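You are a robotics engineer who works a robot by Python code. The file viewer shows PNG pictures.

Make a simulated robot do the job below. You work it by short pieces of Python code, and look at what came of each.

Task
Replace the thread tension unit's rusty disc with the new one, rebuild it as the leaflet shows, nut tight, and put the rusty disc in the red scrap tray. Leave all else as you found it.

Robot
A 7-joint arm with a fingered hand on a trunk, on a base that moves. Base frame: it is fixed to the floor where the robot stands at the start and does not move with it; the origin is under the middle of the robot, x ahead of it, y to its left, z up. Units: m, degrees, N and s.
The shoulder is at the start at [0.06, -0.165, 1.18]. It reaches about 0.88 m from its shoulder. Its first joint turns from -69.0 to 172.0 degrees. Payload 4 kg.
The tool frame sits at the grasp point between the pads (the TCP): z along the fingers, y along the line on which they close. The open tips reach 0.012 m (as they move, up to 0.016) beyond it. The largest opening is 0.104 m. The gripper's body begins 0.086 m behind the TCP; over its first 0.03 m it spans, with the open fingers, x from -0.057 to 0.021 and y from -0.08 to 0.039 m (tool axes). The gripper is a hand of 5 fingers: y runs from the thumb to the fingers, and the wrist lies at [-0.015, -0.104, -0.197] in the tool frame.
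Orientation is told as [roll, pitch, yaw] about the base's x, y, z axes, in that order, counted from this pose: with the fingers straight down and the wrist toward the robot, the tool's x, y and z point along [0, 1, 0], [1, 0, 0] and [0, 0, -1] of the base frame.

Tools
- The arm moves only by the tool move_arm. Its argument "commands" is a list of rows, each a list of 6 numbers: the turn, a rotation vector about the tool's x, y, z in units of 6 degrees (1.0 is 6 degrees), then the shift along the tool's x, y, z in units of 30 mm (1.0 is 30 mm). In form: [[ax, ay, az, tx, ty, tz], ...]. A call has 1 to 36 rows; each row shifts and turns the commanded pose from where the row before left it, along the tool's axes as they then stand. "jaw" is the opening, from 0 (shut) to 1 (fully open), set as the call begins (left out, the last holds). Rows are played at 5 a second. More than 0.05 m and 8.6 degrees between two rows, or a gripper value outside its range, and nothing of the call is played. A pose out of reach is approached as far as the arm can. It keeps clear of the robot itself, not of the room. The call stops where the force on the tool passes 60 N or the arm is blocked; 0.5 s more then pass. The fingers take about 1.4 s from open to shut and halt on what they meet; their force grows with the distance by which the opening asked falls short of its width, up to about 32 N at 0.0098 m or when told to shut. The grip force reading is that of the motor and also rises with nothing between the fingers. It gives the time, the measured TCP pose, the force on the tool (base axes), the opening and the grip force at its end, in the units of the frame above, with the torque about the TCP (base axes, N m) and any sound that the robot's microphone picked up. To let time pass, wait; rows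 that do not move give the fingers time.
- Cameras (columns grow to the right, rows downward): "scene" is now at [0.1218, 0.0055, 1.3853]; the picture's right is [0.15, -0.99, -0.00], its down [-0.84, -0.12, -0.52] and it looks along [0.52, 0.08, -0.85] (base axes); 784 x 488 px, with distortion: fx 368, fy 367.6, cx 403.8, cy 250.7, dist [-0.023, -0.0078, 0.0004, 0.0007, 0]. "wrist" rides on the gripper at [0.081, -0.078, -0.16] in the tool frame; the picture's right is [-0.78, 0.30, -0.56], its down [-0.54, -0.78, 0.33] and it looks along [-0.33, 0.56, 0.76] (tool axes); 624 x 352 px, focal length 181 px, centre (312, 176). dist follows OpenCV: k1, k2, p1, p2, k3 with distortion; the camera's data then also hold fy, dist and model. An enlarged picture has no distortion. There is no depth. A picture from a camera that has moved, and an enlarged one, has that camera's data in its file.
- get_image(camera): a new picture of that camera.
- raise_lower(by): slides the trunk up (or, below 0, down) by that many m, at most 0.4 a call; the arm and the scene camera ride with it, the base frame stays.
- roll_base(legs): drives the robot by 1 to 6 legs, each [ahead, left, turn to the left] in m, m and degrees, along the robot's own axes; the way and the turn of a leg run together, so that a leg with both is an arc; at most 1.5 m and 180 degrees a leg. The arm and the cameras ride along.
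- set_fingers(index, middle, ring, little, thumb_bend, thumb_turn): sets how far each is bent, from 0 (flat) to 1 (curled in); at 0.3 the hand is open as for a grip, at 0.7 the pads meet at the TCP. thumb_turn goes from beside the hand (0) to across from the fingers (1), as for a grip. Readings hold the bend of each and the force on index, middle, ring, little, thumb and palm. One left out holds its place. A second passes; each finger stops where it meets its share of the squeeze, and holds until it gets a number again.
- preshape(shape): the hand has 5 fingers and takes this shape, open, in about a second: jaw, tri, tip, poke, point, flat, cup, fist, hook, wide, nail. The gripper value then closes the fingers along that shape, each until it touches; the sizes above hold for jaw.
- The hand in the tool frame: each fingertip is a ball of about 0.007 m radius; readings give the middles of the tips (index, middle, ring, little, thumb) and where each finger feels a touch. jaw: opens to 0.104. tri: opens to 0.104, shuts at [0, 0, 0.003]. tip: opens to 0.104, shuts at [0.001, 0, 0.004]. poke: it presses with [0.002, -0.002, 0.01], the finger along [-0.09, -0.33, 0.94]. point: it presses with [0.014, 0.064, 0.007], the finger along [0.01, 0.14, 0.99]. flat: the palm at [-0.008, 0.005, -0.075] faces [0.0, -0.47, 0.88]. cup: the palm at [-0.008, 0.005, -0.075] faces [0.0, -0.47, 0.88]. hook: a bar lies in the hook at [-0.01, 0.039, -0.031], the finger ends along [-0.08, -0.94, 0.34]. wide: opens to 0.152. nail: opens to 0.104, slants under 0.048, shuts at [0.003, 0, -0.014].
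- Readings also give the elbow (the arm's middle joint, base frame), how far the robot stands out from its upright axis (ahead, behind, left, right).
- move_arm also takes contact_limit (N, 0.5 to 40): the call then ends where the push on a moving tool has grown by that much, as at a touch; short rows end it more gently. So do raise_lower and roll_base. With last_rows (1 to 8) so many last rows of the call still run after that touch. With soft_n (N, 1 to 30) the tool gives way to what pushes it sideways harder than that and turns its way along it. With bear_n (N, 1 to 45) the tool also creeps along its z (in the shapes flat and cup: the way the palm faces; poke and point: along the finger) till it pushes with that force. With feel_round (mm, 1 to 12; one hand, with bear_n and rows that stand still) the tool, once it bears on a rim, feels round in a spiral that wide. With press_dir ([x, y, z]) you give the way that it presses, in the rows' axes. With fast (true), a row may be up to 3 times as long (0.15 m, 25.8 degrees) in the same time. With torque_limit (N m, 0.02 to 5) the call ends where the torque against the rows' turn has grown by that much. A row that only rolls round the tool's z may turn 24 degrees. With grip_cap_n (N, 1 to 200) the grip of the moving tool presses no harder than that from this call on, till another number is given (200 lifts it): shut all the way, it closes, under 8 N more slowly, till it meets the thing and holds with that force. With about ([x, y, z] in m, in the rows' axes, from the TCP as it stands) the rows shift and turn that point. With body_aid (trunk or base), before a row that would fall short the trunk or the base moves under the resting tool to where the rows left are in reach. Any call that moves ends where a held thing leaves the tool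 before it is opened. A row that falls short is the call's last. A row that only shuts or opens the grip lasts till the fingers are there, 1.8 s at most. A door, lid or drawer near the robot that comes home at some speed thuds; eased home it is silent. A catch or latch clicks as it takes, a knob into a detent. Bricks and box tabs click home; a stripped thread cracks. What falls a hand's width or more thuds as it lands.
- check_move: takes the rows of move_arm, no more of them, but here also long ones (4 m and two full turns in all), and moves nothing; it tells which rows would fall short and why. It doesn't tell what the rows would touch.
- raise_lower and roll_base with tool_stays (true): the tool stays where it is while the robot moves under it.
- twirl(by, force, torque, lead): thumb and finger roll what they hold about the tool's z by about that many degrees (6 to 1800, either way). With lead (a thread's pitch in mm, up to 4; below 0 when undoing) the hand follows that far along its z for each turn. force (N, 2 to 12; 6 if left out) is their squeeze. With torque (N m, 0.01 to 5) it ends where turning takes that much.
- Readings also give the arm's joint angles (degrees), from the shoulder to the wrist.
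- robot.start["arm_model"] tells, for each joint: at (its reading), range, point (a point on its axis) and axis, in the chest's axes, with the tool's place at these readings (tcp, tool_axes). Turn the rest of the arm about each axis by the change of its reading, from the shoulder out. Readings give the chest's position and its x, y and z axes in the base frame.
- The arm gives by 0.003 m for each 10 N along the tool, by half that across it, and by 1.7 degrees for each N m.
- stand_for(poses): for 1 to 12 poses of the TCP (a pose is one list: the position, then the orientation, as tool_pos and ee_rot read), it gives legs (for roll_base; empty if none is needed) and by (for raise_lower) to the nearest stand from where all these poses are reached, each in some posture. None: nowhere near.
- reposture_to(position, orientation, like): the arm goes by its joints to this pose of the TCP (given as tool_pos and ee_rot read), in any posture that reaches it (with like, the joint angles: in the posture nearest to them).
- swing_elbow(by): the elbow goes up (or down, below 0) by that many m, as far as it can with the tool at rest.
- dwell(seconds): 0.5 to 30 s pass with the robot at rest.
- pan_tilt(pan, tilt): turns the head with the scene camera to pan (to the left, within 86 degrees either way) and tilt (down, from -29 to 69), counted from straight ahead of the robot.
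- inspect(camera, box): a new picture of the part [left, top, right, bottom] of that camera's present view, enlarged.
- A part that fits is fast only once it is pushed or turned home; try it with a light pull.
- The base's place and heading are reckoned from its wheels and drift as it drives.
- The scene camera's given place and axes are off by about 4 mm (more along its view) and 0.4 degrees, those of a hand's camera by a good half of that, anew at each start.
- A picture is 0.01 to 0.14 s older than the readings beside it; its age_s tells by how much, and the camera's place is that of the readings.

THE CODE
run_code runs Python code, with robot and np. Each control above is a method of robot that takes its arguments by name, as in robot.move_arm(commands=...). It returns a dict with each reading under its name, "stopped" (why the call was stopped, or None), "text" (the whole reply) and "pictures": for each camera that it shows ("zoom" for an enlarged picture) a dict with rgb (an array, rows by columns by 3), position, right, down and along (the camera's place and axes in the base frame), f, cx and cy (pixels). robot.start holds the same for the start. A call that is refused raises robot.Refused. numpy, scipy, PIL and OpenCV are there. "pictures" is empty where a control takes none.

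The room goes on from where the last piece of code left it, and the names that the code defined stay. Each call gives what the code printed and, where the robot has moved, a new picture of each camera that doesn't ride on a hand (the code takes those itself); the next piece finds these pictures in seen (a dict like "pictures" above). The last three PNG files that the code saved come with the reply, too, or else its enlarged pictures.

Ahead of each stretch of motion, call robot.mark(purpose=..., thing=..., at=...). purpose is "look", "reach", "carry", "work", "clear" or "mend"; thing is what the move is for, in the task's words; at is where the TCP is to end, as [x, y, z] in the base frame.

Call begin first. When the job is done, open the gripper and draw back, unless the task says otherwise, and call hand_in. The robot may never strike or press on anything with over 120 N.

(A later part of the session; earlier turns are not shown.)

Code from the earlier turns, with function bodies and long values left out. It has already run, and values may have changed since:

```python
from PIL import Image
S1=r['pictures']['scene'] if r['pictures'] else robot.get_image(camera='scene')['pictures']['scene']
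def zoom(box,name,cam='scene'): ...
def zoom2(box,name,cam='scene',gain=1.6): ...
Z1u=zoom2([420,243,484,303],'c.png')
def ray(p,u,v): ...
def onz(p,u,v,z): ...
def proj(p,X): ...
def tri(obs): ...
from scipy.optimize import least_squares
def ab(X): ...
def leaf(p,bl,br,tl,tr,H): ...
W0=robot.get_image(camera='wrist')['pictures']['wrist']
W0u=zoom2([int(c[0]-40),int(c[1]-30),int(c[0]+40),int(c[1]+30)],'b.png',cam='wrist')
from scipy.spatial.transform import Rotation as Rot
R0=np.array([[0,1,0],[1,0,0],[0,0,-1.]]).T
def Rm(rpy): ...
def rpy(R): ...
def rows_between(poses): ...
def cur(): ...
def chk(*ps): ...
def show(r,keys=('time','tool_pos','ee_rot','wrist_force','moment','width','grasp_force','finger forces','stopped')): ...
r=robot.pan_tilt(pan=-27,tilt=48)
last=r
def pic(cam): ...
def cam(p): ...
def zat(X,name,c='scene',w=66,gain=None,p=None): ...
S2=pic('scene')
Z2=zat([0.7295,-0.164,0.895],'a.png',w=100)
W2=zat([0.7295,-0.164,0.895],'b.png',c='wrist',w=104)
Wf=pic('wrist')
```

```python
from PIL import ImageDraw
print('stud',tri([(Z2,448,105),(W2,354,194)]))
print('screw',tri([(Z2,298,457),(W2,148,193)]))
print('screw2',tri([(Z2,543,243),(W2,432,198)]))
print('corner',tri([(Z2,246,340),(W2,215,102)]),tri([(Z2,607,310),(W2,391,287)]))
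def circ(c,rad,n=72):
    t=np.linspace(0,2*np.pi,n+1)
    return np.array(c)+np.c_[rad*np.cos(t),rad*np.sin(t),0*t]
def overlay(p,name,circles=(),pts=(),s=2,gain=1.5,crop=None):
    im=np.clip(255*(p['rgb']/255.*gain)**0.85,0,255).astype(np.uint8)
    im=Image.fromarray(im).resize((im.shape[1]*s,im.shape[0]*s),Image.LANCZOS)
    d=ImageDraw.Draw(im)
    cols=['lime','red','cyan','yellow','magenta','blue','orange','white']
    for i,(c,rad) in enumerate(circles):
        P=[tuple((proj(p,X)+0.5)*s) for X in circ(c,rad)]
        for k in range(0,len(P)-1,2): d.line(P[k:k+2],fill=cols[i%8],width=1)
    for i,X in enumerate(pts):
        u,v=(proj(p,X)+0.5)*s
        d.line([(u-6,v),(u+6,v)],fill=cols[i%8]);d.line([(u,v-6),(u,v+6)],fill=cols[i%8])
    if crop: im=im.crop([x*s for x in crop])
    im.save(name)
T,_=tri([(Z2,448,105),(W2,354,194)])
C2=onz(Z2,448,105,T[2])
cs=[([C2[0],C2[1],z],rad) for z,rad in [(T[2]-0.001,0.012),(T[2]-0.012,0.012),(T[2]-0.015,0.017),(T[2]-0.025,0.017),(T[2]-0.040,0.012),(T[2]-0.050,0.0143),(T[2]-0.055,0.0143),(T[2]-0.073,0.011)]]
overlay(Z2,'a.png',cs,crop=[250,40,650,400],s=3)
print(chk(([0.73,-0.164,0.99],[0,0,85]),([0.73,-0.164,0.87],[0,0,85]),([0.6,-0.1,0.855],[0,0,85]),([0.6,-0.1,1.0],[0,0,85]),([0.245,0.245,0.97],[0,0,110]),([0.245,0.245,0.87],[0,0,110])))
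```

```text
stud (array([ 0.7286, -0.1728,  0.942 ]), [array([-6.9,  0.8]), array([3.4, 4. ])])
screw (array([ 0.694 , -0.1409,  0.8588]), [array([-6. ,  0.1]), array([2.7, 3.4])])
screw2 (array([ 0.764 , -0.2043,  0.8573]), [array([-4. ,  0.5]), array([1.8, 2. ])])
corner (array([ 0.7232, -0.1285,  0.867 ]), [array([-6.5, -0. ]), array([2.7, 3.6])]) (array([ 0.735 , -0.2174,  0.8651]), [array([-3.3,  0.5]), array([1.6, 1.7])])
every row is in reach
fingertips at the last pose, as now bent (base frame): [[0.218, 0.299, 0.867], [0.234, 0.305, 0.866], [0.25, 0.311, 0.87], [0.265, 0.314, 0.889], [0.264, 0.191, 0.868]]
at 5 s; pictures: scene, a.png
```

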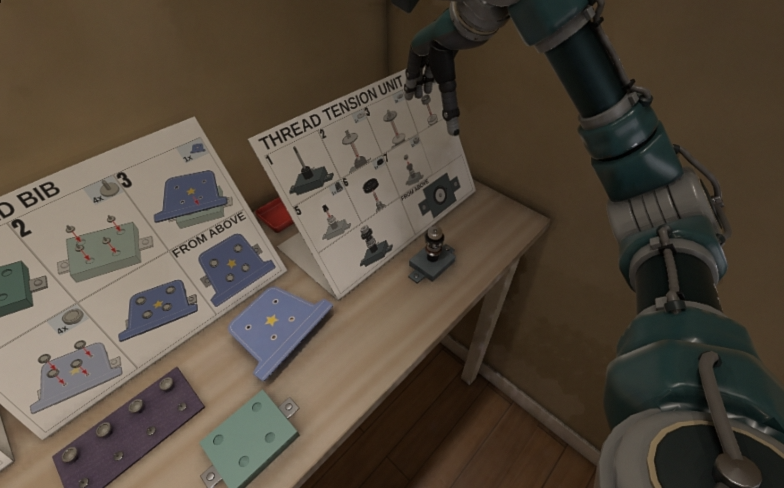

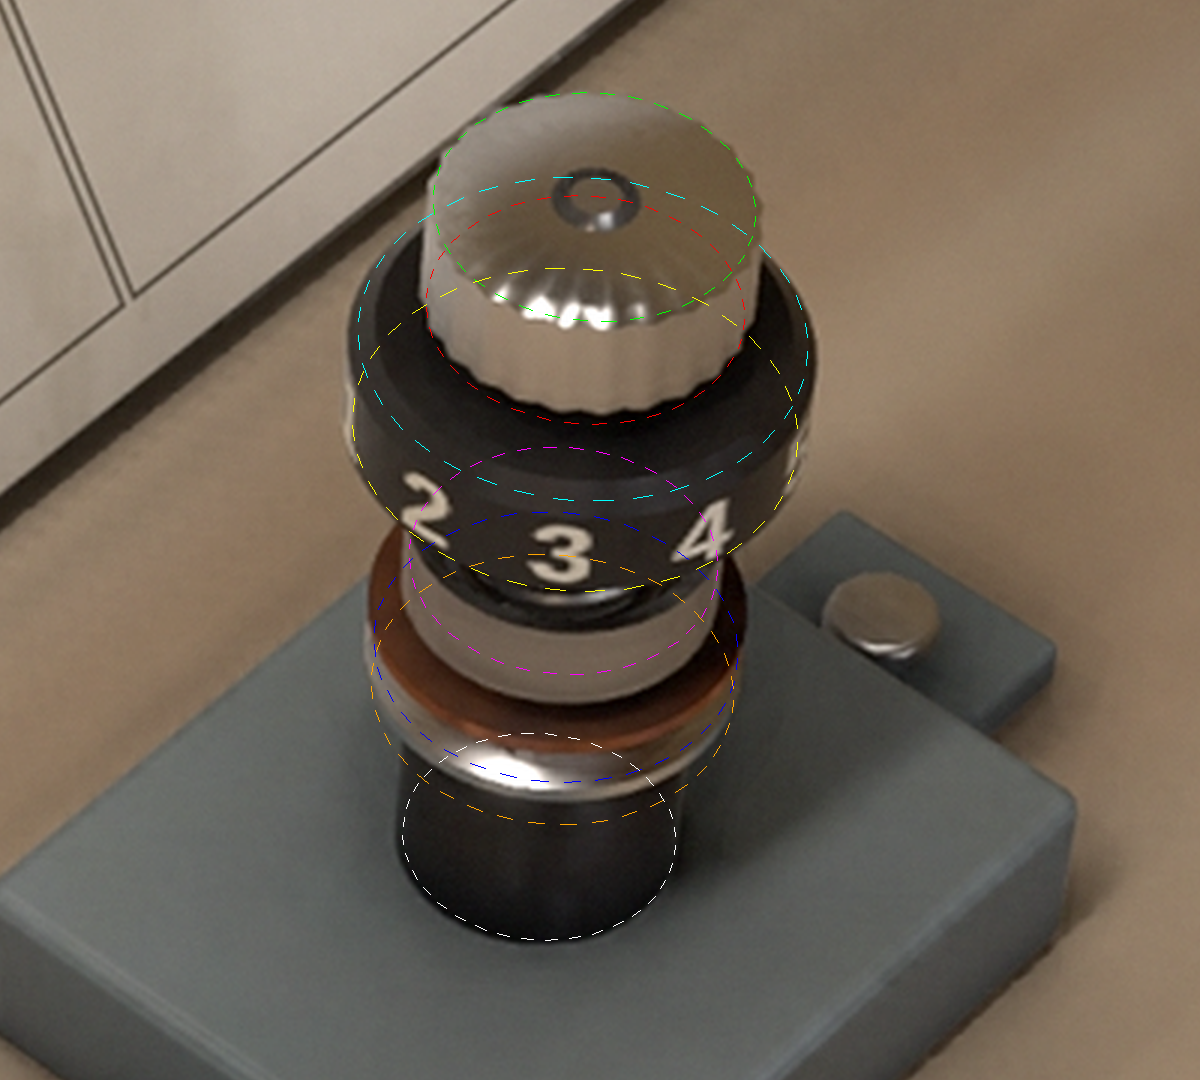

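```python
from scipy.spatial.transform import Slerp
from scipy.interpolate import PchipInterpolator
CMD=None
def plan(wps,v=0.03,w=7.0,blend=0.02,start=None,ease=True):
    """wps: list of (pos,rpy); smooth path with rounded corners, ease in/out"""
    p0,Ra=start or CMD or cur()
    P=[np.array(p0,float)]+[np.array(p,float) for p,o in wps]
    Rs=[Ra]+[Rm(o) if np.size(o)==3 else o for p,o in wps]
    # dense polyline with rounded corners
    seg=[max(np.linalg.norm(P[i+1]-P[i])/v,np.degrees(Rot.from_matrix(Rs[i].T@Rs[i+1]).magnitude())/w,1e-6) for i in range(len(P)-1)]
    s=np.r_[0,np.cumsum(seg)]
    sl=Slerp(s,Rot.from_matrix(np.array(Rs)))
    def lin(t): return np.array([np.interp(t,s,[p[k] for p in P]) for k in range(3)])
    def pos(t):
        for i in range(1,len(P)-1):
            h=min(blend/v,seg[i-1]/2,seg[i]/2)
            if h>0 and abs(t-s[i])<h:
                u=(t-s[i]+h)/(2*h)
                return (1-u)**2*lin(s[i]-h)+2*u*(1-u)*P[i]+u*u*lin(s[i]+h)
        return lin(t)
    L=s[-1]
    n=max(1,int(np.ceil(L+(1.5 if ease and L>1 else 0)-1e-6)))
    sp=np.ones(n)
    if ease and n>=3:
        sp[0]=0.5;sp[-1]=0.35
        if n>=5: sp[-2]=0.75
    ts=np.r_[0,np.cumsum(sp)]/sp.sum()*L
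    ts[-1]=L
    return [(pos(t),sl([min(t,L)]).as_matrix()[0]) for t in ts]
def go(wps,v=0.03,w=7.0,blend=0.02,hold=0,ease=True,quiet=False,**kw):
    global last,CMD
    poses=plan(wps,v,w,blend,ease=ease)
    rows=rows_between(poses)+[[0.]*6]*hold
    assert len(rows)<=36,len(rows)
    r=robot.move_arm(commands=rows,**kw);last=r
    CMD=poses[-1] if not r['stopped'] and 'bear_n' not in kw and 'soft_n' not in kw else None
    if not quiet: show(r)
    return r
r=robot.preshape(shape='tip');last=r
print(r['fingertips'],r['bend'],r['width'])
YAW=85
r=go([([0.7286,-0.1728,1.02],[0,0,YAW-10]),([0.7286,-0.1728,0.972],[0,0,YAW])],jaw=0.042/0.104)
print(r['text'])
Z3=zat([0.7286,-0.1728,0.95],'a.png',w=100)
W3=zat([0.7286,-0.1728,0.955],'b.png',c='wrist',w=104)
```

```text
[[0.0007, 0.0583, 0.0032], [-0.0093, -0.0037, -0.0463], [-0.0249, -0.0067, -0.0523], [-0.0373, -0.0094, -0.0561], [-0.0004, -0.0593, 0.0019]] [0.31, 0.92, 0.93, 0.92, 0.3, 0.97] 0.1032
time: 8.9; tool_pos: [0.7264, -0.1704, 0.9725]; ee_rot: [0.2, -0.2, 84.6]; wrist_force: [0.7, -0.1, 0.3]; moment: [-0.02, -0.02, -0.01]; width: 0.042; grasp_force: 0.1; finger forces: [0.1, 0.0, 0.0, 0.2, 0.0, 0.1]; stopped: None
time: 8.9
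tool_pos: [0.7264, -0.1704, 0.9725]
ee_rot: [0.2, -0.2, 84.6]
wrist_force: [0.7, -0.1, 0.3]
moment: [-0.02, -0.02, -0.01]
width: 0.042
grasp_force: 0.1
shape: tip
bend: [0.53, 0.93, 0.95, 0.96, 0.54, 1.0]
finger forces: [0.1, 0.0, 0.0, 0.2, 0.0, 0.1]
fingertips: [[-0.0002, 0.0282, 0.0038], [-0.0083, -0.0045, -0.0471], [-0.025, -0.0067, -0.0553], [-0.0368, -0.0077, -0.0617], [0.0003, -0.0297, 0.0029]]
joint angles: [34.8, 61.2, -17.3, 99.7, 91.2, -83.4, -35.6]
elbow: [0.5085, -0.4732, 1.0523]
joints allow a turn about the tool's z of: [190.0, -140.0]
trunk travel left (down, up): [-0.675, 0.235]
robot x, y, heading: [0.1459, -0.1444, 27.5]
stands out: [0.571, 0.24, 0.24, 0.539]
chest position: [0.1485, -0.1481, 1.181]
chest axes: [[0.8877, 0.4604, -0.002], [-0.4604, 0.8877, 0.0036], [0.0034, -0.0023, 1.0]]
head pan, tilt: [-26.9, 48.1]
at 9 s; pictures: scene, a.png, b.png
```

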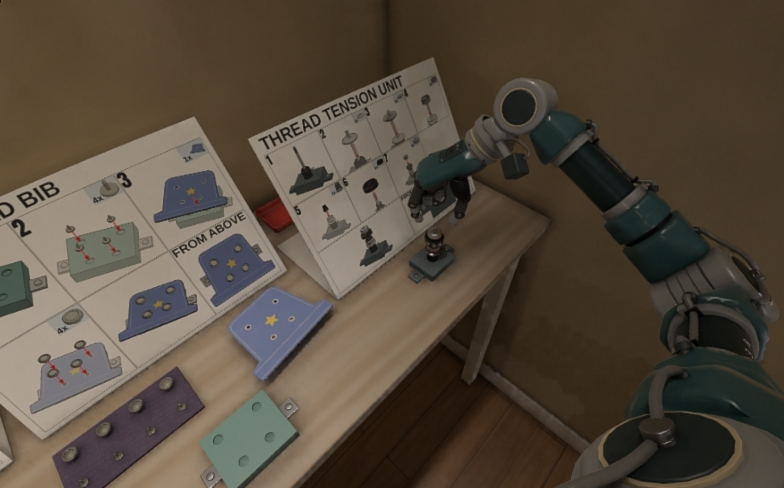

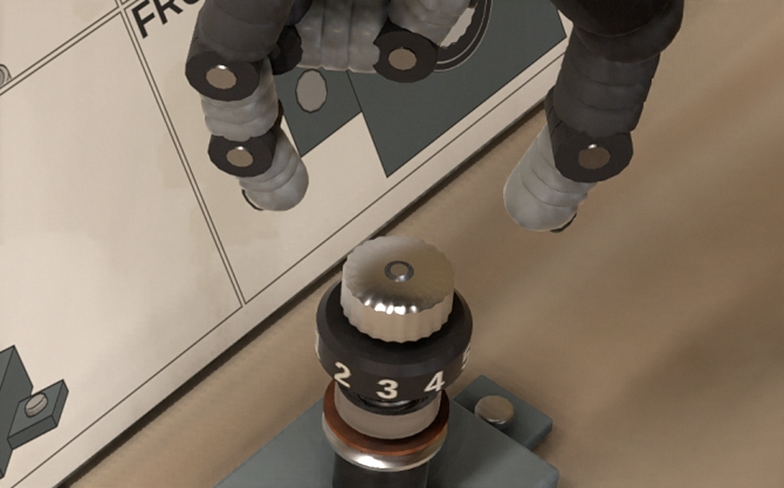

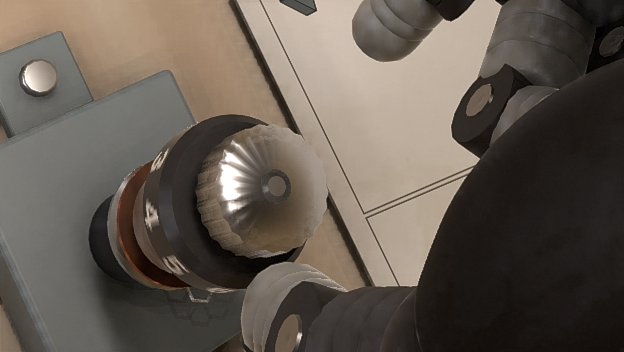

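```python
def tips(r):
    p=np.array(r['tool_pos']);R=Rm(r['ee_rot']);f=np.array(r['fingertips'])
    return p+R@f[0],p+R@f[4]
def ball(p,c,rad,n=72):
    o=np.array(p['position']);d=c-o;L=np.linalg.norm(d);d/=L
    u=np.cross(d,[0,0,1.]);u/=np.linalg.norm(u);v=np.cross(d,u)
    t=np.linspace(0,2*np.pi,n+1)
    return c+rad*(np.outer(np.cos(t),u)+np.outer(np.sin(t),v))
def ov(p,name,curves=(),pts=(),s=2,gain=1.5,crop=None):
    im=np.clip(255*(p['rgb']/255.*gain)**0.85,0,255).astype(np.uint8)
    im=Image.fromarray(im).resize((im.shape[1]*s,im.shape[0]*s),Image.LANCZOS)
    d=ImageDraw.Draw(im)
    cols=['lime','red','cyan','yellow','magenta','blue','orange','white']
    for i,cv in enumerate(curves):
        P=[tuple((proj(p,X)+0.5)*s) for X in cv]
        for k in range(0,len(P)-1,2): d.line(P[k:k+2],fill=cols[i%8],width=1)
    for i,X in enumerate(pts):
        u,v=(proj(p,X)+0.5)*s
        d.line([(u-6,v),(u+6,v)],fill=cols[i%8]);d.line([(u,v-6),(u,v+6)],fill=cols[i%8])
    if crop: im=im.crop([x*s for x in crop])
    im.save(name)
r3=last
ti,tt=tips(r3)
ov(Z3,'a.png',[ball(Z3,ti,0.007),ball(Z3,tt,0.007)],[ti,tt])
ov(W3,'b.png',[ball(W3,ti,0.007),ball(W3,tt,0.007)],[ti,tt],gain=1.1)
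print(proj(Z3,ti),proj(Z3,tt),proj(W3,ti),proj(W3,tt))
print(tri([(Z3,398.5,270),(W3,277,186)]),tri([(W2,354,194),(W3,277,186)]))
print(tri([(Z3,494,408),(W2,432,198)]),tri([(Z2,298,457),(W3,38,76)]),tri([(W2,148,193),(W3,38,76)]))
```

```text
[258.2511 180.1165] [526.7084 197.9287] [390.299   20.5362] [289.8535 301.2593]
(array([ 0.7266, -0.1738,  0.9444]), [array([-1.1, -1. ]), array([-1.7,  0.9])]) (array([ 0.729 , -0.1717,  0.9397]), [array([ 0.6, -0. ]), array([-0.4, -0.4])])
(array([ 0.7641, -0.2044,  0.8569]), [array([-3.8,  0.9]), array([1.8, 2. ])]) (array([ 0.6913, -0.1423,  0.8621]), [array([0.3, 0.3]), array([ 0.5, -0.3])]) (array([ 0.6936, -0.1396,  0.8539]), [array([-2.4,  1.1]), array([2.2, 1.8])])
at 9 s; pictures: a.png, b.png
```

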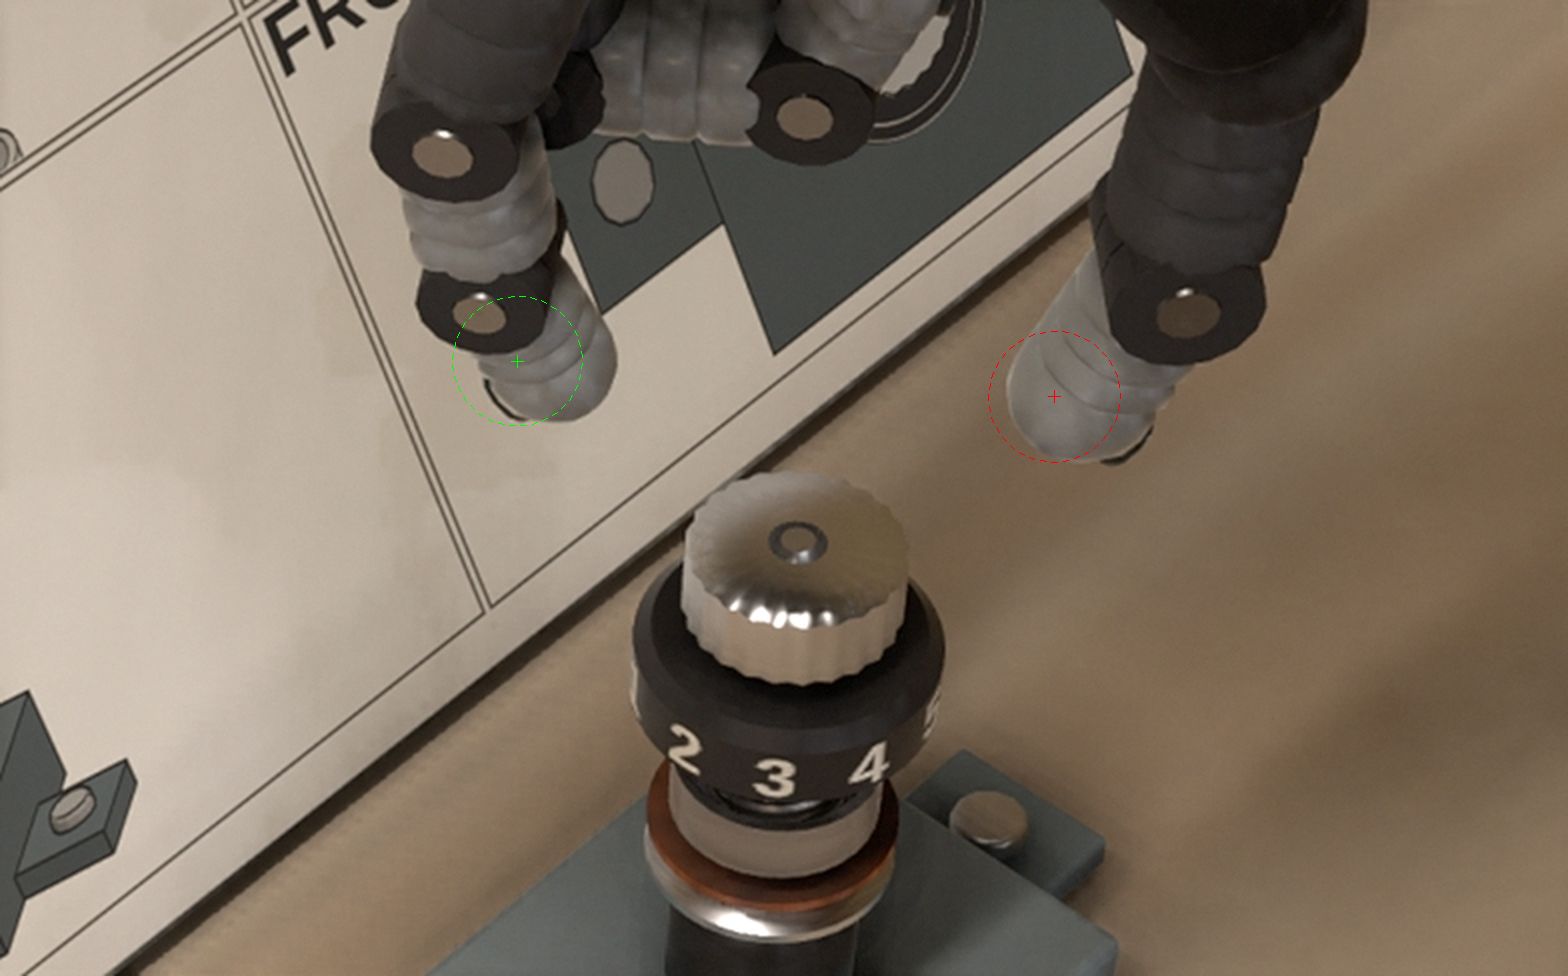

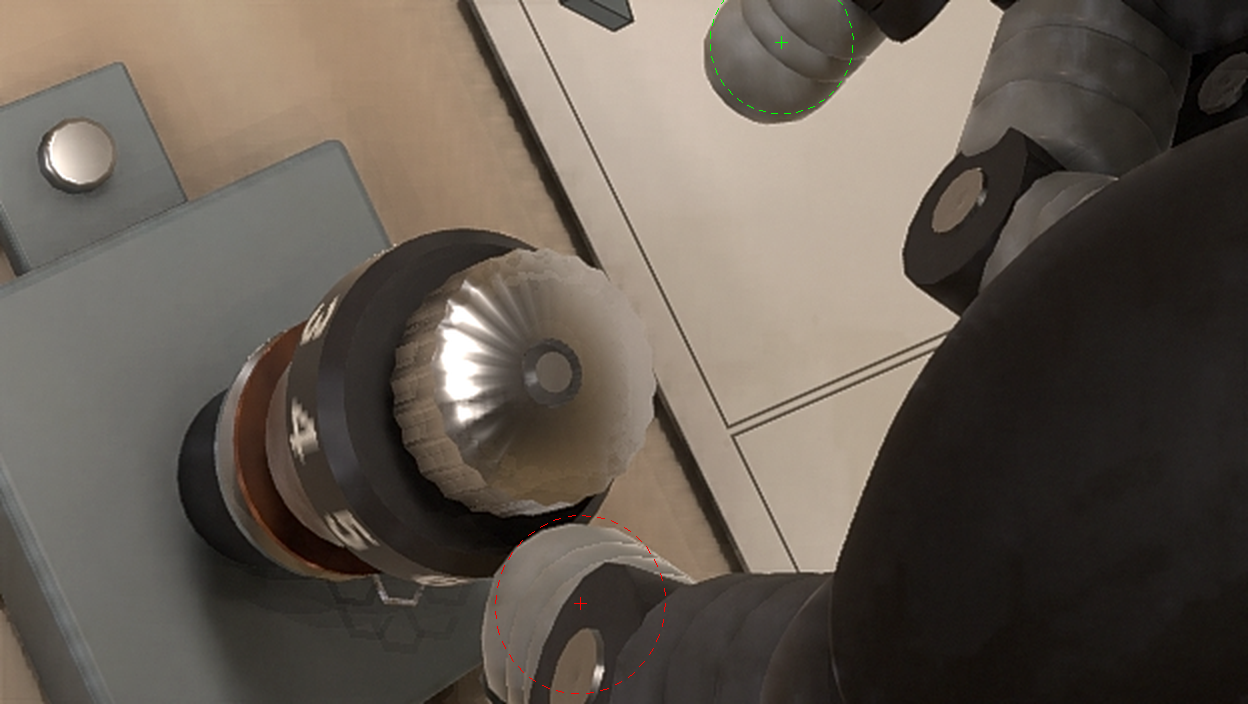

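```python
CAL={'s':np.zeros(6),'w':np.zeros(6)}
def fix(p,kind=None,cal=None):
    kind=kind or ('s' if p['rgb'].shape[1]==784 else 'w')
    c=(cal or CAL)[kind]
    A=np.array([p['right'],p['down'],p['along']],float).T
    U,_,Vt=np.linalg.svd(A);A=U@Vt
    B=A@Rot.from_rotvec(c[3:]).as_matrix()
    q=dict(p);q['position']=np.array(p['position'])+A@c[:3]
    q['right'],q['down'],q['along']=B.T
    return q
FE={'stud':[(Z2,448,105),(Z3,398.5,270),(W2,353.5,193.5),(W3,276.3,185.8)],
    'sc1':[(Z2,298,457),(W2,148,192.5),(W3,38.5,76)],
    'sc2':[(Z2,543,243),(Z3,494,408),(W2,432,198)]}
KN=[(Z3,274,178,ti),(Z3,537,197.5,tt),(W3,387.5,24.5,ti),(W3,284,305,tt)]
def bundle():
    names=list(FE)
    x0=np.r_[np.zeros(12),np.concatenate([tri(FE[n])[0] for n in names])]
    def res(x):
        cal={'s':x[:6],'w':x[6:12]};out=[]
        for i,n in enumerate(names):
            X=x[12+3*i:15+3*i]
            for p,u,v in FE[n]: out+=list((proj(fix(p,cal=cal),X)-[u,v])/1.5)
        for p,u,v,X in KN: out+=list((proj(fix(p,cal=cal),X)-[u,v])/2.0)
        out+=list(x[:3]/[0.003,0.003,0.005])+list(x[3:6]/np.radians(0.3))+list(x[6:9]/0.002)+list(x[9:12]/np.radians(0.2))
        return np.array(out)
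    s=least_squares(res,x0,x_scale=0.001)
    CAL['s']=s.x[:6];CAL['w']=s.x[6:12]
    cov=np.linalg.inv(s.jac.T@s.jac)
    print('cal',s.x[:3],np.degrees(s.x[3:6]),s.x[6:9],np.degrees(s.x[9:12]));print('res',np.round(s.fun,1))
    out={n:s.x[12+3*i:15+3*i] for i,n in enumerate(names)}
    print(out,np.sqrt(np.diag(cov))[12:15])
    return out
P3=bundle()
```

```text
cal [-0.0029  0.0002 -0.0074] [-0.0923 -0.0122 -0.2982] [ 0.0014 -0.0011  0.    ] [-0.1516 -0.1849 -0.0579]
res [-0.4  0.  -0.1 -0.3  0.5  0.2 -0.4  0.   0.1  0.5 -0.8  0.8  1.5  0.3
  0.3  0.1  0.3 -0.2 -0.7 -0.7 -0.8  0.   0.3 -0.2 -0.5 -0.6  0.3 -0.2
 -1.   0.1 -1.5 -0.3 -0.  -1.   0.7 -0.6  0.  -0.8 -0.9 -0.3]
{'stud': array([ 0.7286, -0.1717,  0.9414]), 'sc1': array([ 0.6933, -0.1398,  0.8567]), 'sc2': array([ 0.7637, -0.2032,  0.8565])} [0.0005 0.0003 0.0007]
at 9 s; pictures: none, as the robot has not moved
```

```python
_go=go
def go(*a,**k):
    global CMD
    CMD=None
    r=_go(*a,**k);CMD=None
    return r
AX=np.array([0.7286,-0.1717])
def at(z,xy=None,d=(0,0)):
    xy=AX if xy is None else xy
    return [xy[0]+d[0],xy[1]+d[1],z]
O=[0,0,YAW]
robot.mark(purpose='reach',thing='nut',at=at(0.9405))
r=go([(at(0.955),O),(at(0.9405),O)],v=0.012,jaw=0.036/0.104)
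print(r['fingertips'])
def look(X,ws=80,ww=104,marks=True,circles=()):
    global ZS,ZW
    ZS=fix(zat(X,'a.png',w=ws));ZW=fix(zat(X,'b.png',c='wrist',w=ww))
    ti,tt=tips(last)
    cs=[circ(c,rad) for c,rad in circles]
    ov(ZS,'a.png',([ball(ZS,ti,0.007),ball(ZS,tt,0.007)] if marks else [])+cs,[ti,tt] if marks else [],s=2 if marks or cs else 1)
    ov(ZW,'b.png',([ball(ZW,ti,0.007),ball(ZW,tt,0.007)] if marks else [])+cs,[ti,tt] if marks else [],gain=1.1)
    return ZS,ZW
Z4,W4=look(at(0.935),circles=[(at(0.9414),0.002),(at(0.9305),0.0125)]);r4=last
```

```text
time: 10.2; tool_pos: [0.7285, -0.1757, 0.9413]; ee_rot: [-0.2, 0.3, 85.2]; wrist_force: [-0.6, 0.3, -0.5]; moment: [0.01, 0.0, -0.03]; width: 0.0362; grasp_force: 0.0; finger forces: [0.1, 0.0, 0.0, 0.1, 0.0, 0.0]; stopped: None
[[-0.0001, 0.0252, 0.0033], [-0.0083, -0.0045, -0.0471], [-0.025, -0.0067, -0.0553], [-0.0368, -0.0077, -0.0617], [0.0, -0.0257, 0.0029]]
at 10 s; pictures: scene, a.png, b.png
```

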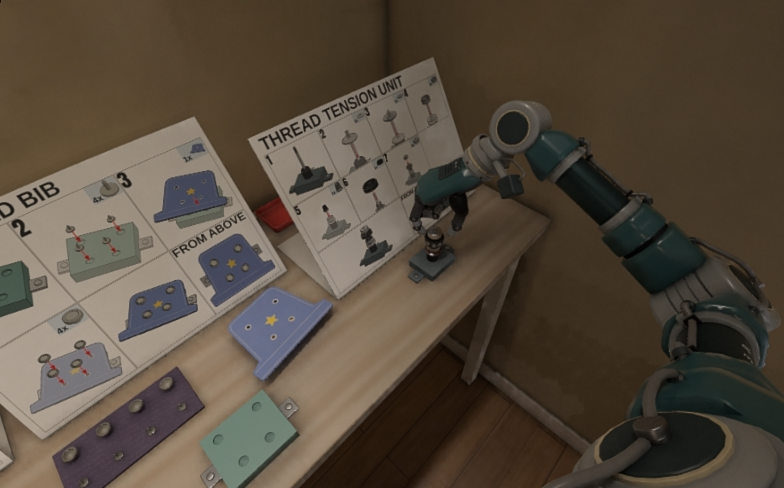

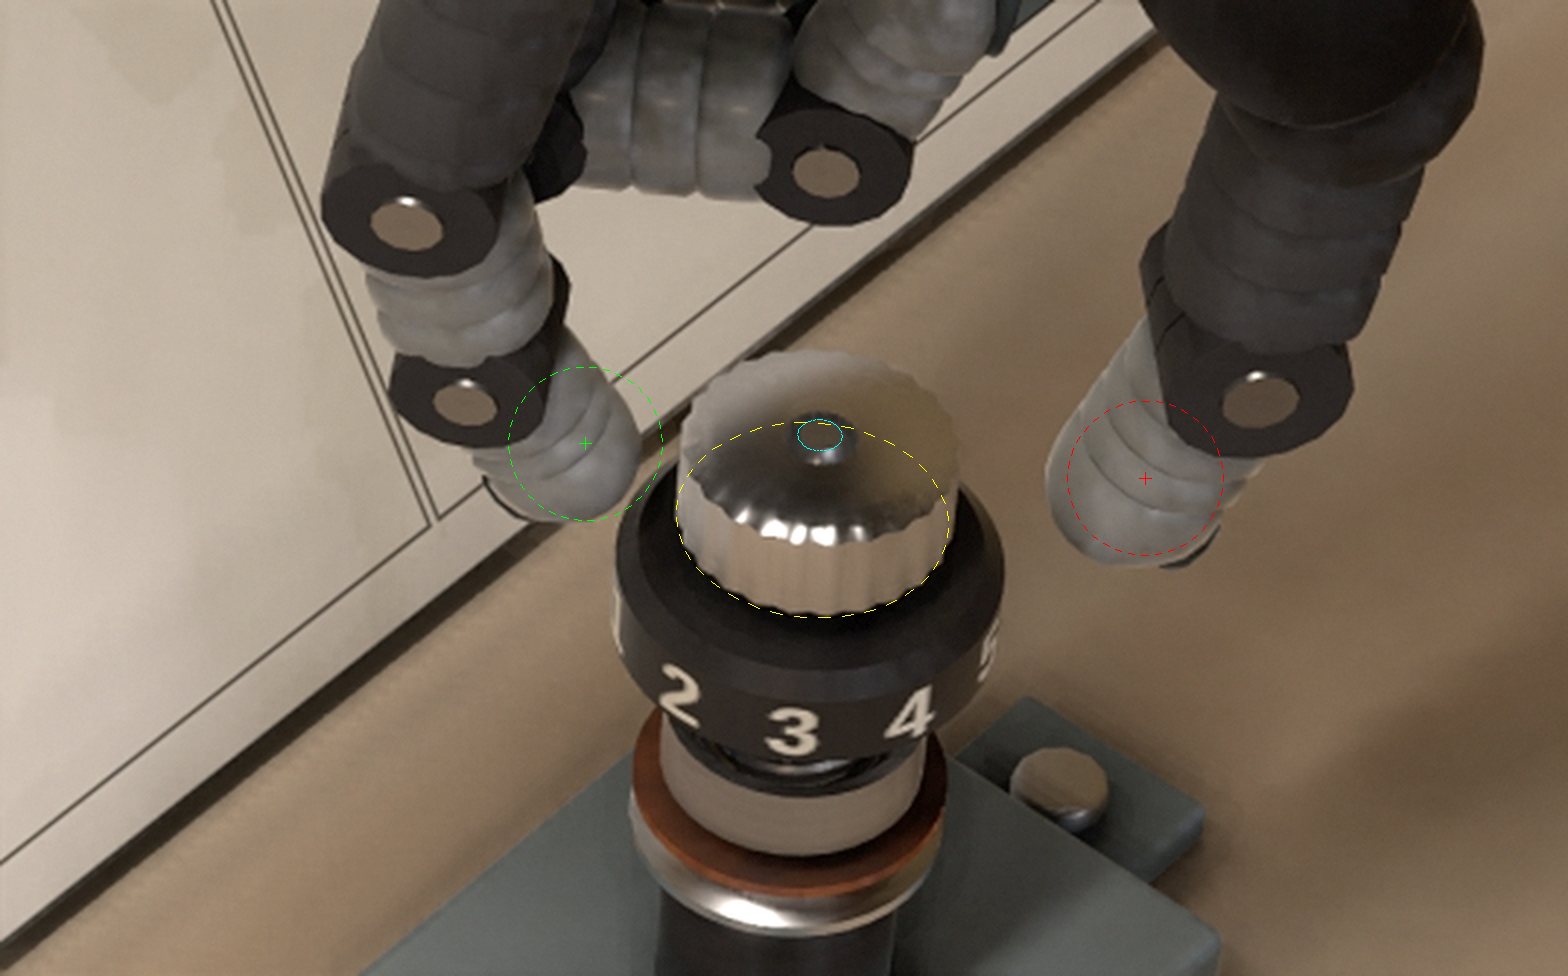

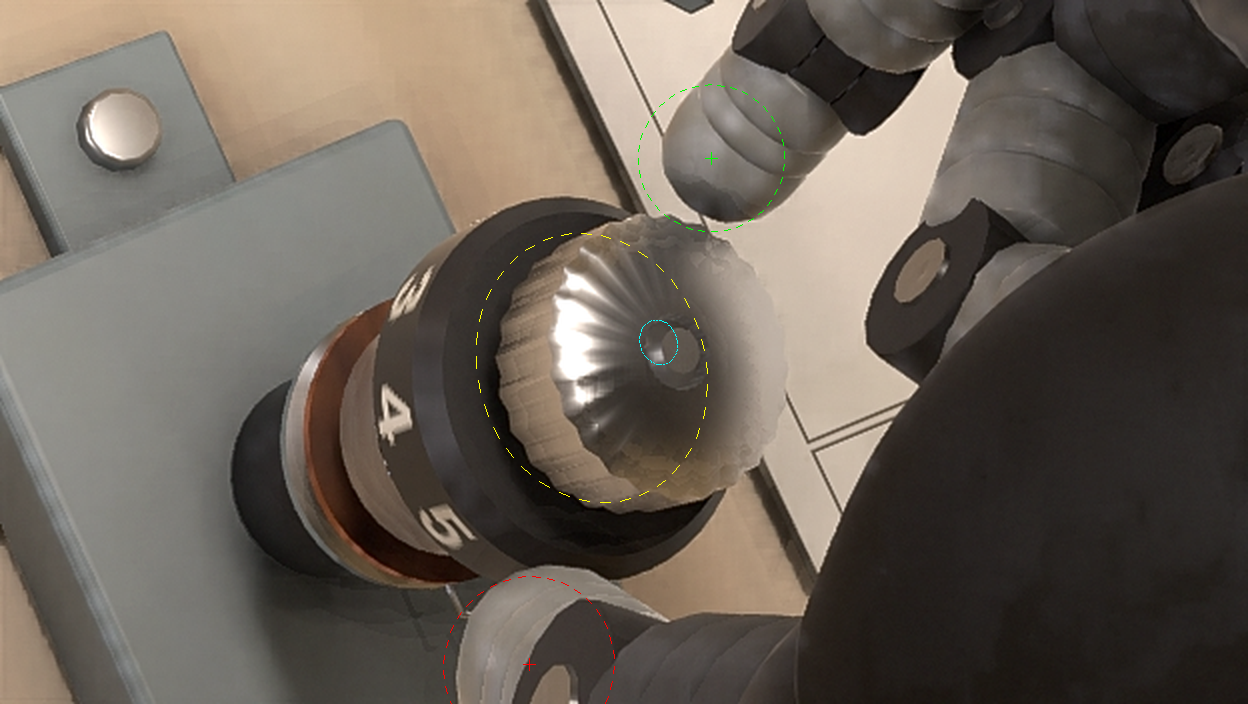

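```python
g=robot.get_image(camera='wrist');print(g['text']);print(g.keys())
def rel(p,r):
    R=Rm(r['ee_rot']);return R.T@(np.array(p['position'])-r['tool_pos']),R.T@p['along'],R.T@p['right']
print(rel(W0,robot.start));print(rel(W3,r3));print(rel(g['pictures']['wrist'],r4))
print(cam(g['pictures']['wrist']));print(r4['text'])
```

```text
taken
dict_keys(['stopped', 'text', 'taken', 'pictures'])
(array([ 0.0794, -0.0779, -0.1596]), array([-0.3329,  0.5563,  0.7613]), array([-0.7771,  0.2954, -0.5557]))
(array([ 0.0802, -0.0803, -0.1601]), array([-0.3322,  0.5557,  0.7621]), array([-0.7756,  0.2987, -0.556 ]))
(array([ 0.0787, -0.0772, -0.1591]), array([-0.3339,  0.5565,  0.7608]), array([-0.7758,  0.2962, -0.5572]))
{'position': array([ 0.6431, -0.2452,  1.1005]), 'right': array([0.7962, 0.2333, 0.5583]), 'down': array([ 0.4695, -0.8201, -0.327 ]), 'along': array([ 0.3816,  0.5224, -0.7625]), 'f': 181.3, 'cx': 312.0, 'cy': 176.0, 'age_s': 0.025}
time: 10.2
tool_pos: [0.7285, -0.1757, 0.9413]
ee_rot: [-0.2, 0.3, 85.2]
wrist_force: [-0.6, 0.3, -0.5]
moment: [0.01, 0.0, -0.03]
width: 0.0362
grasp_force: 0.0
shape: tip
bend: [0.56, 0.93, 0.95, 0.96, 0.56, 1.0]
finger forces: [0.1, 0.0, 0.0, 0.1, 0.0, 0.0]
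fingertips: [[-0.0001, 0.0252, 0.0033], [-0.0083, -0.0045, -0.0471], [-0.025, -0.0067, -0.0553], [-0.0368, -0.0077, -0.0617], [0.0, -0.0257, 0.0029]]
joint angles: [31.1, 60.9, -17.5, 99.0, 89.8, -80.3, -38.7]
elbow: [0.5013, -0.4755, 1.0446]
joints allow a turn about the tool's z of: [190.0, -140.0]
trunk travel left (down, up): [-0.675, 0.235]
robot x, y, heading: [0.1459, -0.1444, 27.5]
stands out: [0.571, 0.24, 0.24, 0.538]
chest position: [0.1485, -0.1482, 1.181]
chest axes: [[0.8877, 0.4604, -0.0019], [-0.4604, 0.8877, 0.0037], [0.0034, -0.0024, 1.0]]
head pan, tilt: [-26.9, 48.1]
at 10 s; pictures: none, as the robot has not moved
```

```python
def orth(A):
    U,_,Vt=np.linalg.svd(A);return U@Vt
def axes(p): return orth(np.array([p['right'],p['down'],p['along']],float).T)
W4raw=g['pictures']['wrist']
XR=orth(sum(Rm(r_['ee_rot']).T@axes(p_) for p_,r_ in [(W0,robot.start),(W3,r3),(W4raw,r4),(W2,{'ee_rot':[0.1,0.1,27.5]})]))
XP=np.array([0.0808,-0.078,-0.160])
print(XR)
def tcp_of(p):
    R=axes(p)@XR.T
    return np.array(p['position'])-R@XP,R
for p_ in [W0,W2,W3,W4raw]:
    t,R=tcp_of(p_);print(t,rpy(R))
for i in range(3): print(tcp_of(pic('wrist'))[0])
```

```text
[[-0.7764 -0.5349 -0.3334]
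 [ 0.2963 -0.7766  0.556 ]
 [-0.5563  0.3328  0.7614]]
[ 0.5521 -0.2976  1.1457] [ 0.0619  0.0557 -0.0328]
[ 0.7702 -0.1551  1.1444] [ 0.088   0.1091 27.386 ]
[ 0.7266 -0.1727  0.9725] [ 0.1954 -0.1282 84.732 ]
[ 0.7307 -0.175   0.9405] [-0.2459  0.2632 85.2152]
[ 0.7307 -0.175   0.9405]
[ 0.7307 -0.175   0.9405]
[ 0.7307 -0.175   0.9405]
at 10 s; pictures: none, as the robot has not moved
```

```python
def tips2(p,r):
    t,R=tcp_of(p);f=np.array(r['fingertips'])
    return t+R@f[0],t+R@f[4]
Z4r=zat(at(0.935),'a.png',w=80);W4r=zat(at(0.935),'b.png',c='wrist',w=104)
print(Z4r['cx'],Z4['cx'],W4r['cx'],W4['cx'],Z4r['cy'],Z4['cy'],W4r['cy'],W4['cy'])
i3,t3=tips2(W3,r3);i4,t4=tips2(W4r,r4)
FE['stud']+=[(Z4r,409.5,217.5),(W4r,339.5,174)]
FE['sc1']+=[(W4r,60,63.5)]
FE['sc2']+=[(Z4r,529.5,390)]
KN=[(Z3,275,178,i3),(Z3,538,197.5,t3),(W3,387.5,25,i3),(W3,284,305,t3),(Z4r,280.5,222,i4),(Z4r,563,241.5,t4),(W4r,366,75,i4),(W4r,271,329,t4)]
P3=bundle()
ov(fix(Z4r),'a.png',[ball(Z4r,i4,0.007),ball(Z4r,t4,0.007),circ(P3['stud'],0.002)],[i4,t4])
ov(fix(W4r),'b.png',[ball(W4r,i4,0.007),ball(W4r,t4,0.007),circ(P3['stud'],0.002)],[i4,t4],gain=1.1)
```

```text
106.6 106.6 353.8 353.8 417.4 417.4 -11.9 -11.9
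cal [-0.001   0.0011 -0.0016] [ 0.1123 -0.0077 -0.2907] [-0.      0.0013  0.0015] [ 0.043   0.1042 -0.2392]
res [-0.3 -0.  -0.  -0.4  1.  -0.   2.   1.3 -0.1 -0.4 -3.  -1.5  0.3  0.3
 -0.6  0.1  2.7  1.8 -1.8 -1.5  0.4  0.4  0.5 -0.  -0.8 -0.8 -0.1 -0.4
 -0.   1.7  2.3  1.2 -0.6  0.4 -0.2  3.3 -1.  -0.2 -1.6 -1.3 -0.6 -0.9
  2.2 -2.1 -0.3  0.4 -0.3  0.4 -0.  -1.  -0.   0.7  0.8  0.2  0.5 -1.2]
{'stud': array([ 0.7297, -0.1732,  0.9419]), 'sc1': array([ 0.695 , -0.1417,  0.8578]), 'sc2': array([ 0.765 , -0.2046,  0.8574])} [0.0004 0.0002 0.0005]
at 10 s; pictures: a.png, b.png
```

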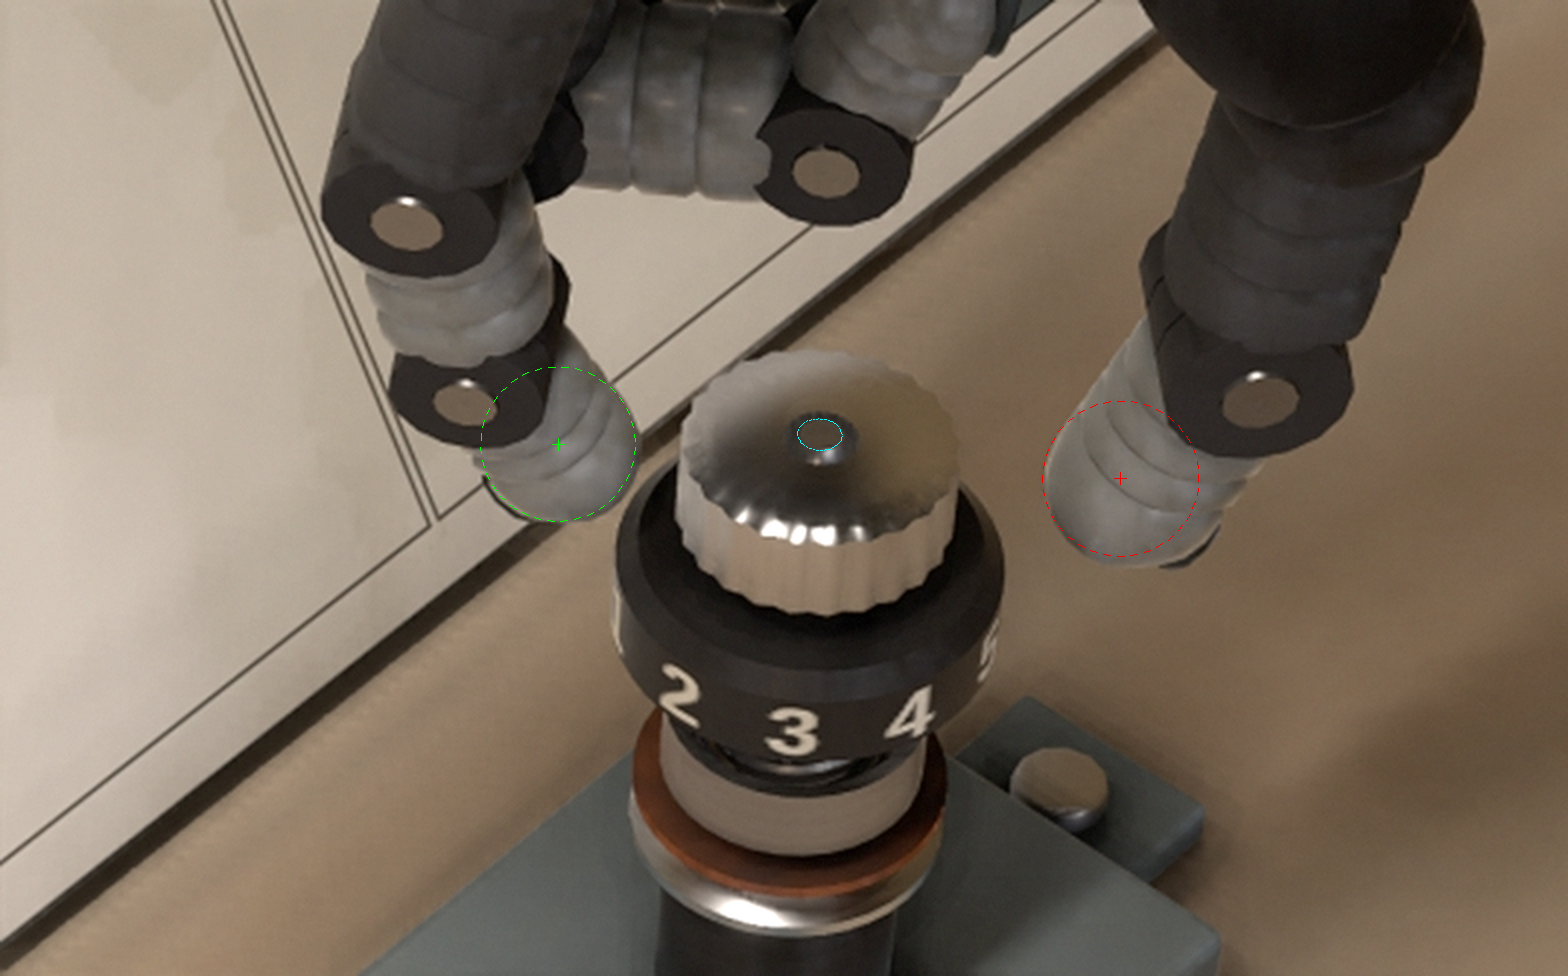

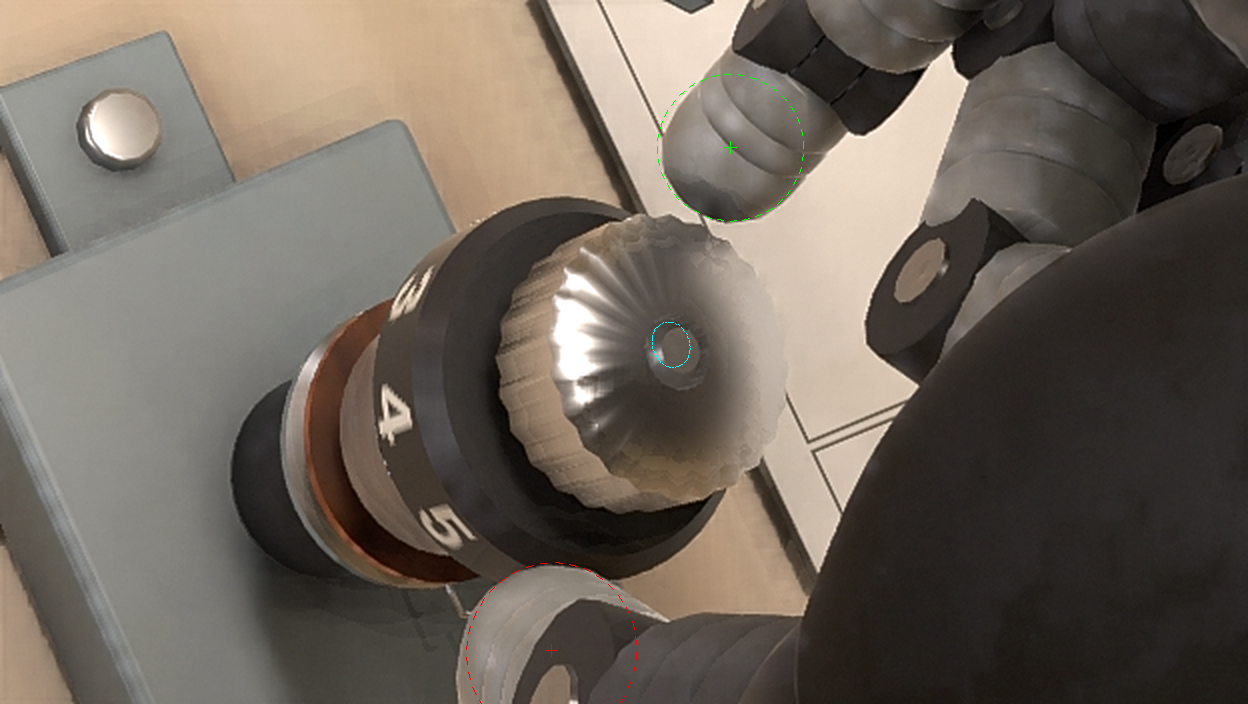

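```python
AX=np.array([0.7299,-0.1731])
def est():
    p=pic('wrist');t,R=tcp_of(p)
    t2,R2=cur()
    return 0.7*t+0.3*t2,orth(0.7*R+0.3*R2)
CMD=(np.array([0.7305,-0.175,0.9405]),Rm([-0.1,0.15,85.2]))
def go(wps,v=0.03,w=7.0,blend=0.02,hold=0,ease=True,quiet=False,**kw):
    global last,CMD
    if CMD is None: CMD=est()
    poses=plan(wps,v,w,blend,ease=ease)
    rows=rows_between(poses)+[[0.]*6]*hold
    assert len(rows)<=36,len(rows)
    r=robot.move_arm(commands=rows,**kw);last=r
    CMD=poses[-1] if not r['stopped'] and 'bear_n' not in kw and 'soft_n' not in kw else None
    if not quiet: show(r);print('   cam tcp',tcp_of(pic('wrist'))[0])
    return r
r=go([(at(0.9407),O)])
robot.mark(purpose='work',thing='nut',at=at(0.942))
r=robot.twirl(by=-360,force=8,lead=-1.0);last=r;CMD=None
print(r['text'])
def look(X,ws=80,ww=104,marks=False,circles=()):
    global ZS,ZW
    ZSr=zat(X,'a.png',w=ws);ZWr=zat(X,'b.png',c='wrist',w=ww)
    ZS=fix(ZSr);ZW=fix(ZWr);ZS['raw']=ZSr;ZW['raw']=ZWr
    ti,tt=tips2(ZWr,last)
    cs=[circ(c,rad) for c,rad in circles]
    ov(ZS,'a.png',cs+([ball(ZS,ti,0.007),ball(ZS,tt,0.007)] if marks else []),[ti,tt] if marks else [])
    ov(ZW,'b.png',cs+([ball(ZW,ti,0.007),ball(ZW,tt,0.007)] if marks else []),[ti,tt] if marks else [],gain=1.1)
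    print('cam tcp',tcp_of(ZWr)[0],rpy(tcp_of(ZWr)[1]))
    return ZS,ZW
Z5,W5=look(at(0.935),circles=[(at(0.9419),0.002),(at(0.931),0.0125)])
```

```text
time: 10.7; tool_pos: [0.7287, -0.1713, 0.9425]; ee_rot: [-0.2, 0.3, 85.2]; wrist_force: [-0.5, 0.1, -0.1]; moment: [0.01, 0.01, 0.03]; width: 0.0362; grasp_force: 0.1; finger forces: [0.0, 0.0, 0.0, 0.1, 0.0, 0.0]; stopped: None
   cam tcp [ 0.7282 -0.1712  0.9411]
time: 53.3
tool_pos: [0.7154, -0.1565, 0.9422]
ee_rot: [-0.7, -0.4, -123.2]
wrist_force: [-1.1, -0.4, -0.3]
mean force: [-0.52, -0.01, -0.2]
moment: [0.04, -0.01, 0.01]
width: 0.0001
grasp_force: 7.7
shape: tip
bend: [0.7, 1.0, 1.0, 1.0, 0.7, 1.0]
finger forces: [0.0, 0.0, 0.0, 0.0, 0.0, 0.1]
fingertips: [[0.003, 0.0043, 0.0037], [-0.0086, -0.0008, -0.0589], [-0.0248, -0.0039, -0.0647], [-0.0371, -0.0062, -0.071], [-0.0002, -0.0059, 0.0037]]
joint angles: [98.1, 42.3, -108.9, 81.3, 103.7, -114.7, -171.8]
elbow: [0.6056, -0.3369, 1.2067]
trunk travel left (down, up): [-0.675, 0.235]
robot x, y, heading: [0.1459, -0.1444, 27.5]
stands out: [0.652, 0.24, 0.24, 0.459]
chest position: [0.1482, -0.1473, 1.1761]
chest axes: [[0.8877, 0.4604, -0.0028], [-0.4604, 0.8877, 0.0028], [0.0038, -0.0012, 1.0]]
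head pan, tilt: [-26.9, 48.1]
fingers rolled: -211.0
strokes: 5
stopped: the grip shut on nothing
cam tcp [ 0.7142 -0.1579  0.9412] [  -0.6779   -0.5278 -123.2758]
at 53 s; pictures: scene, a.png, b.png
```

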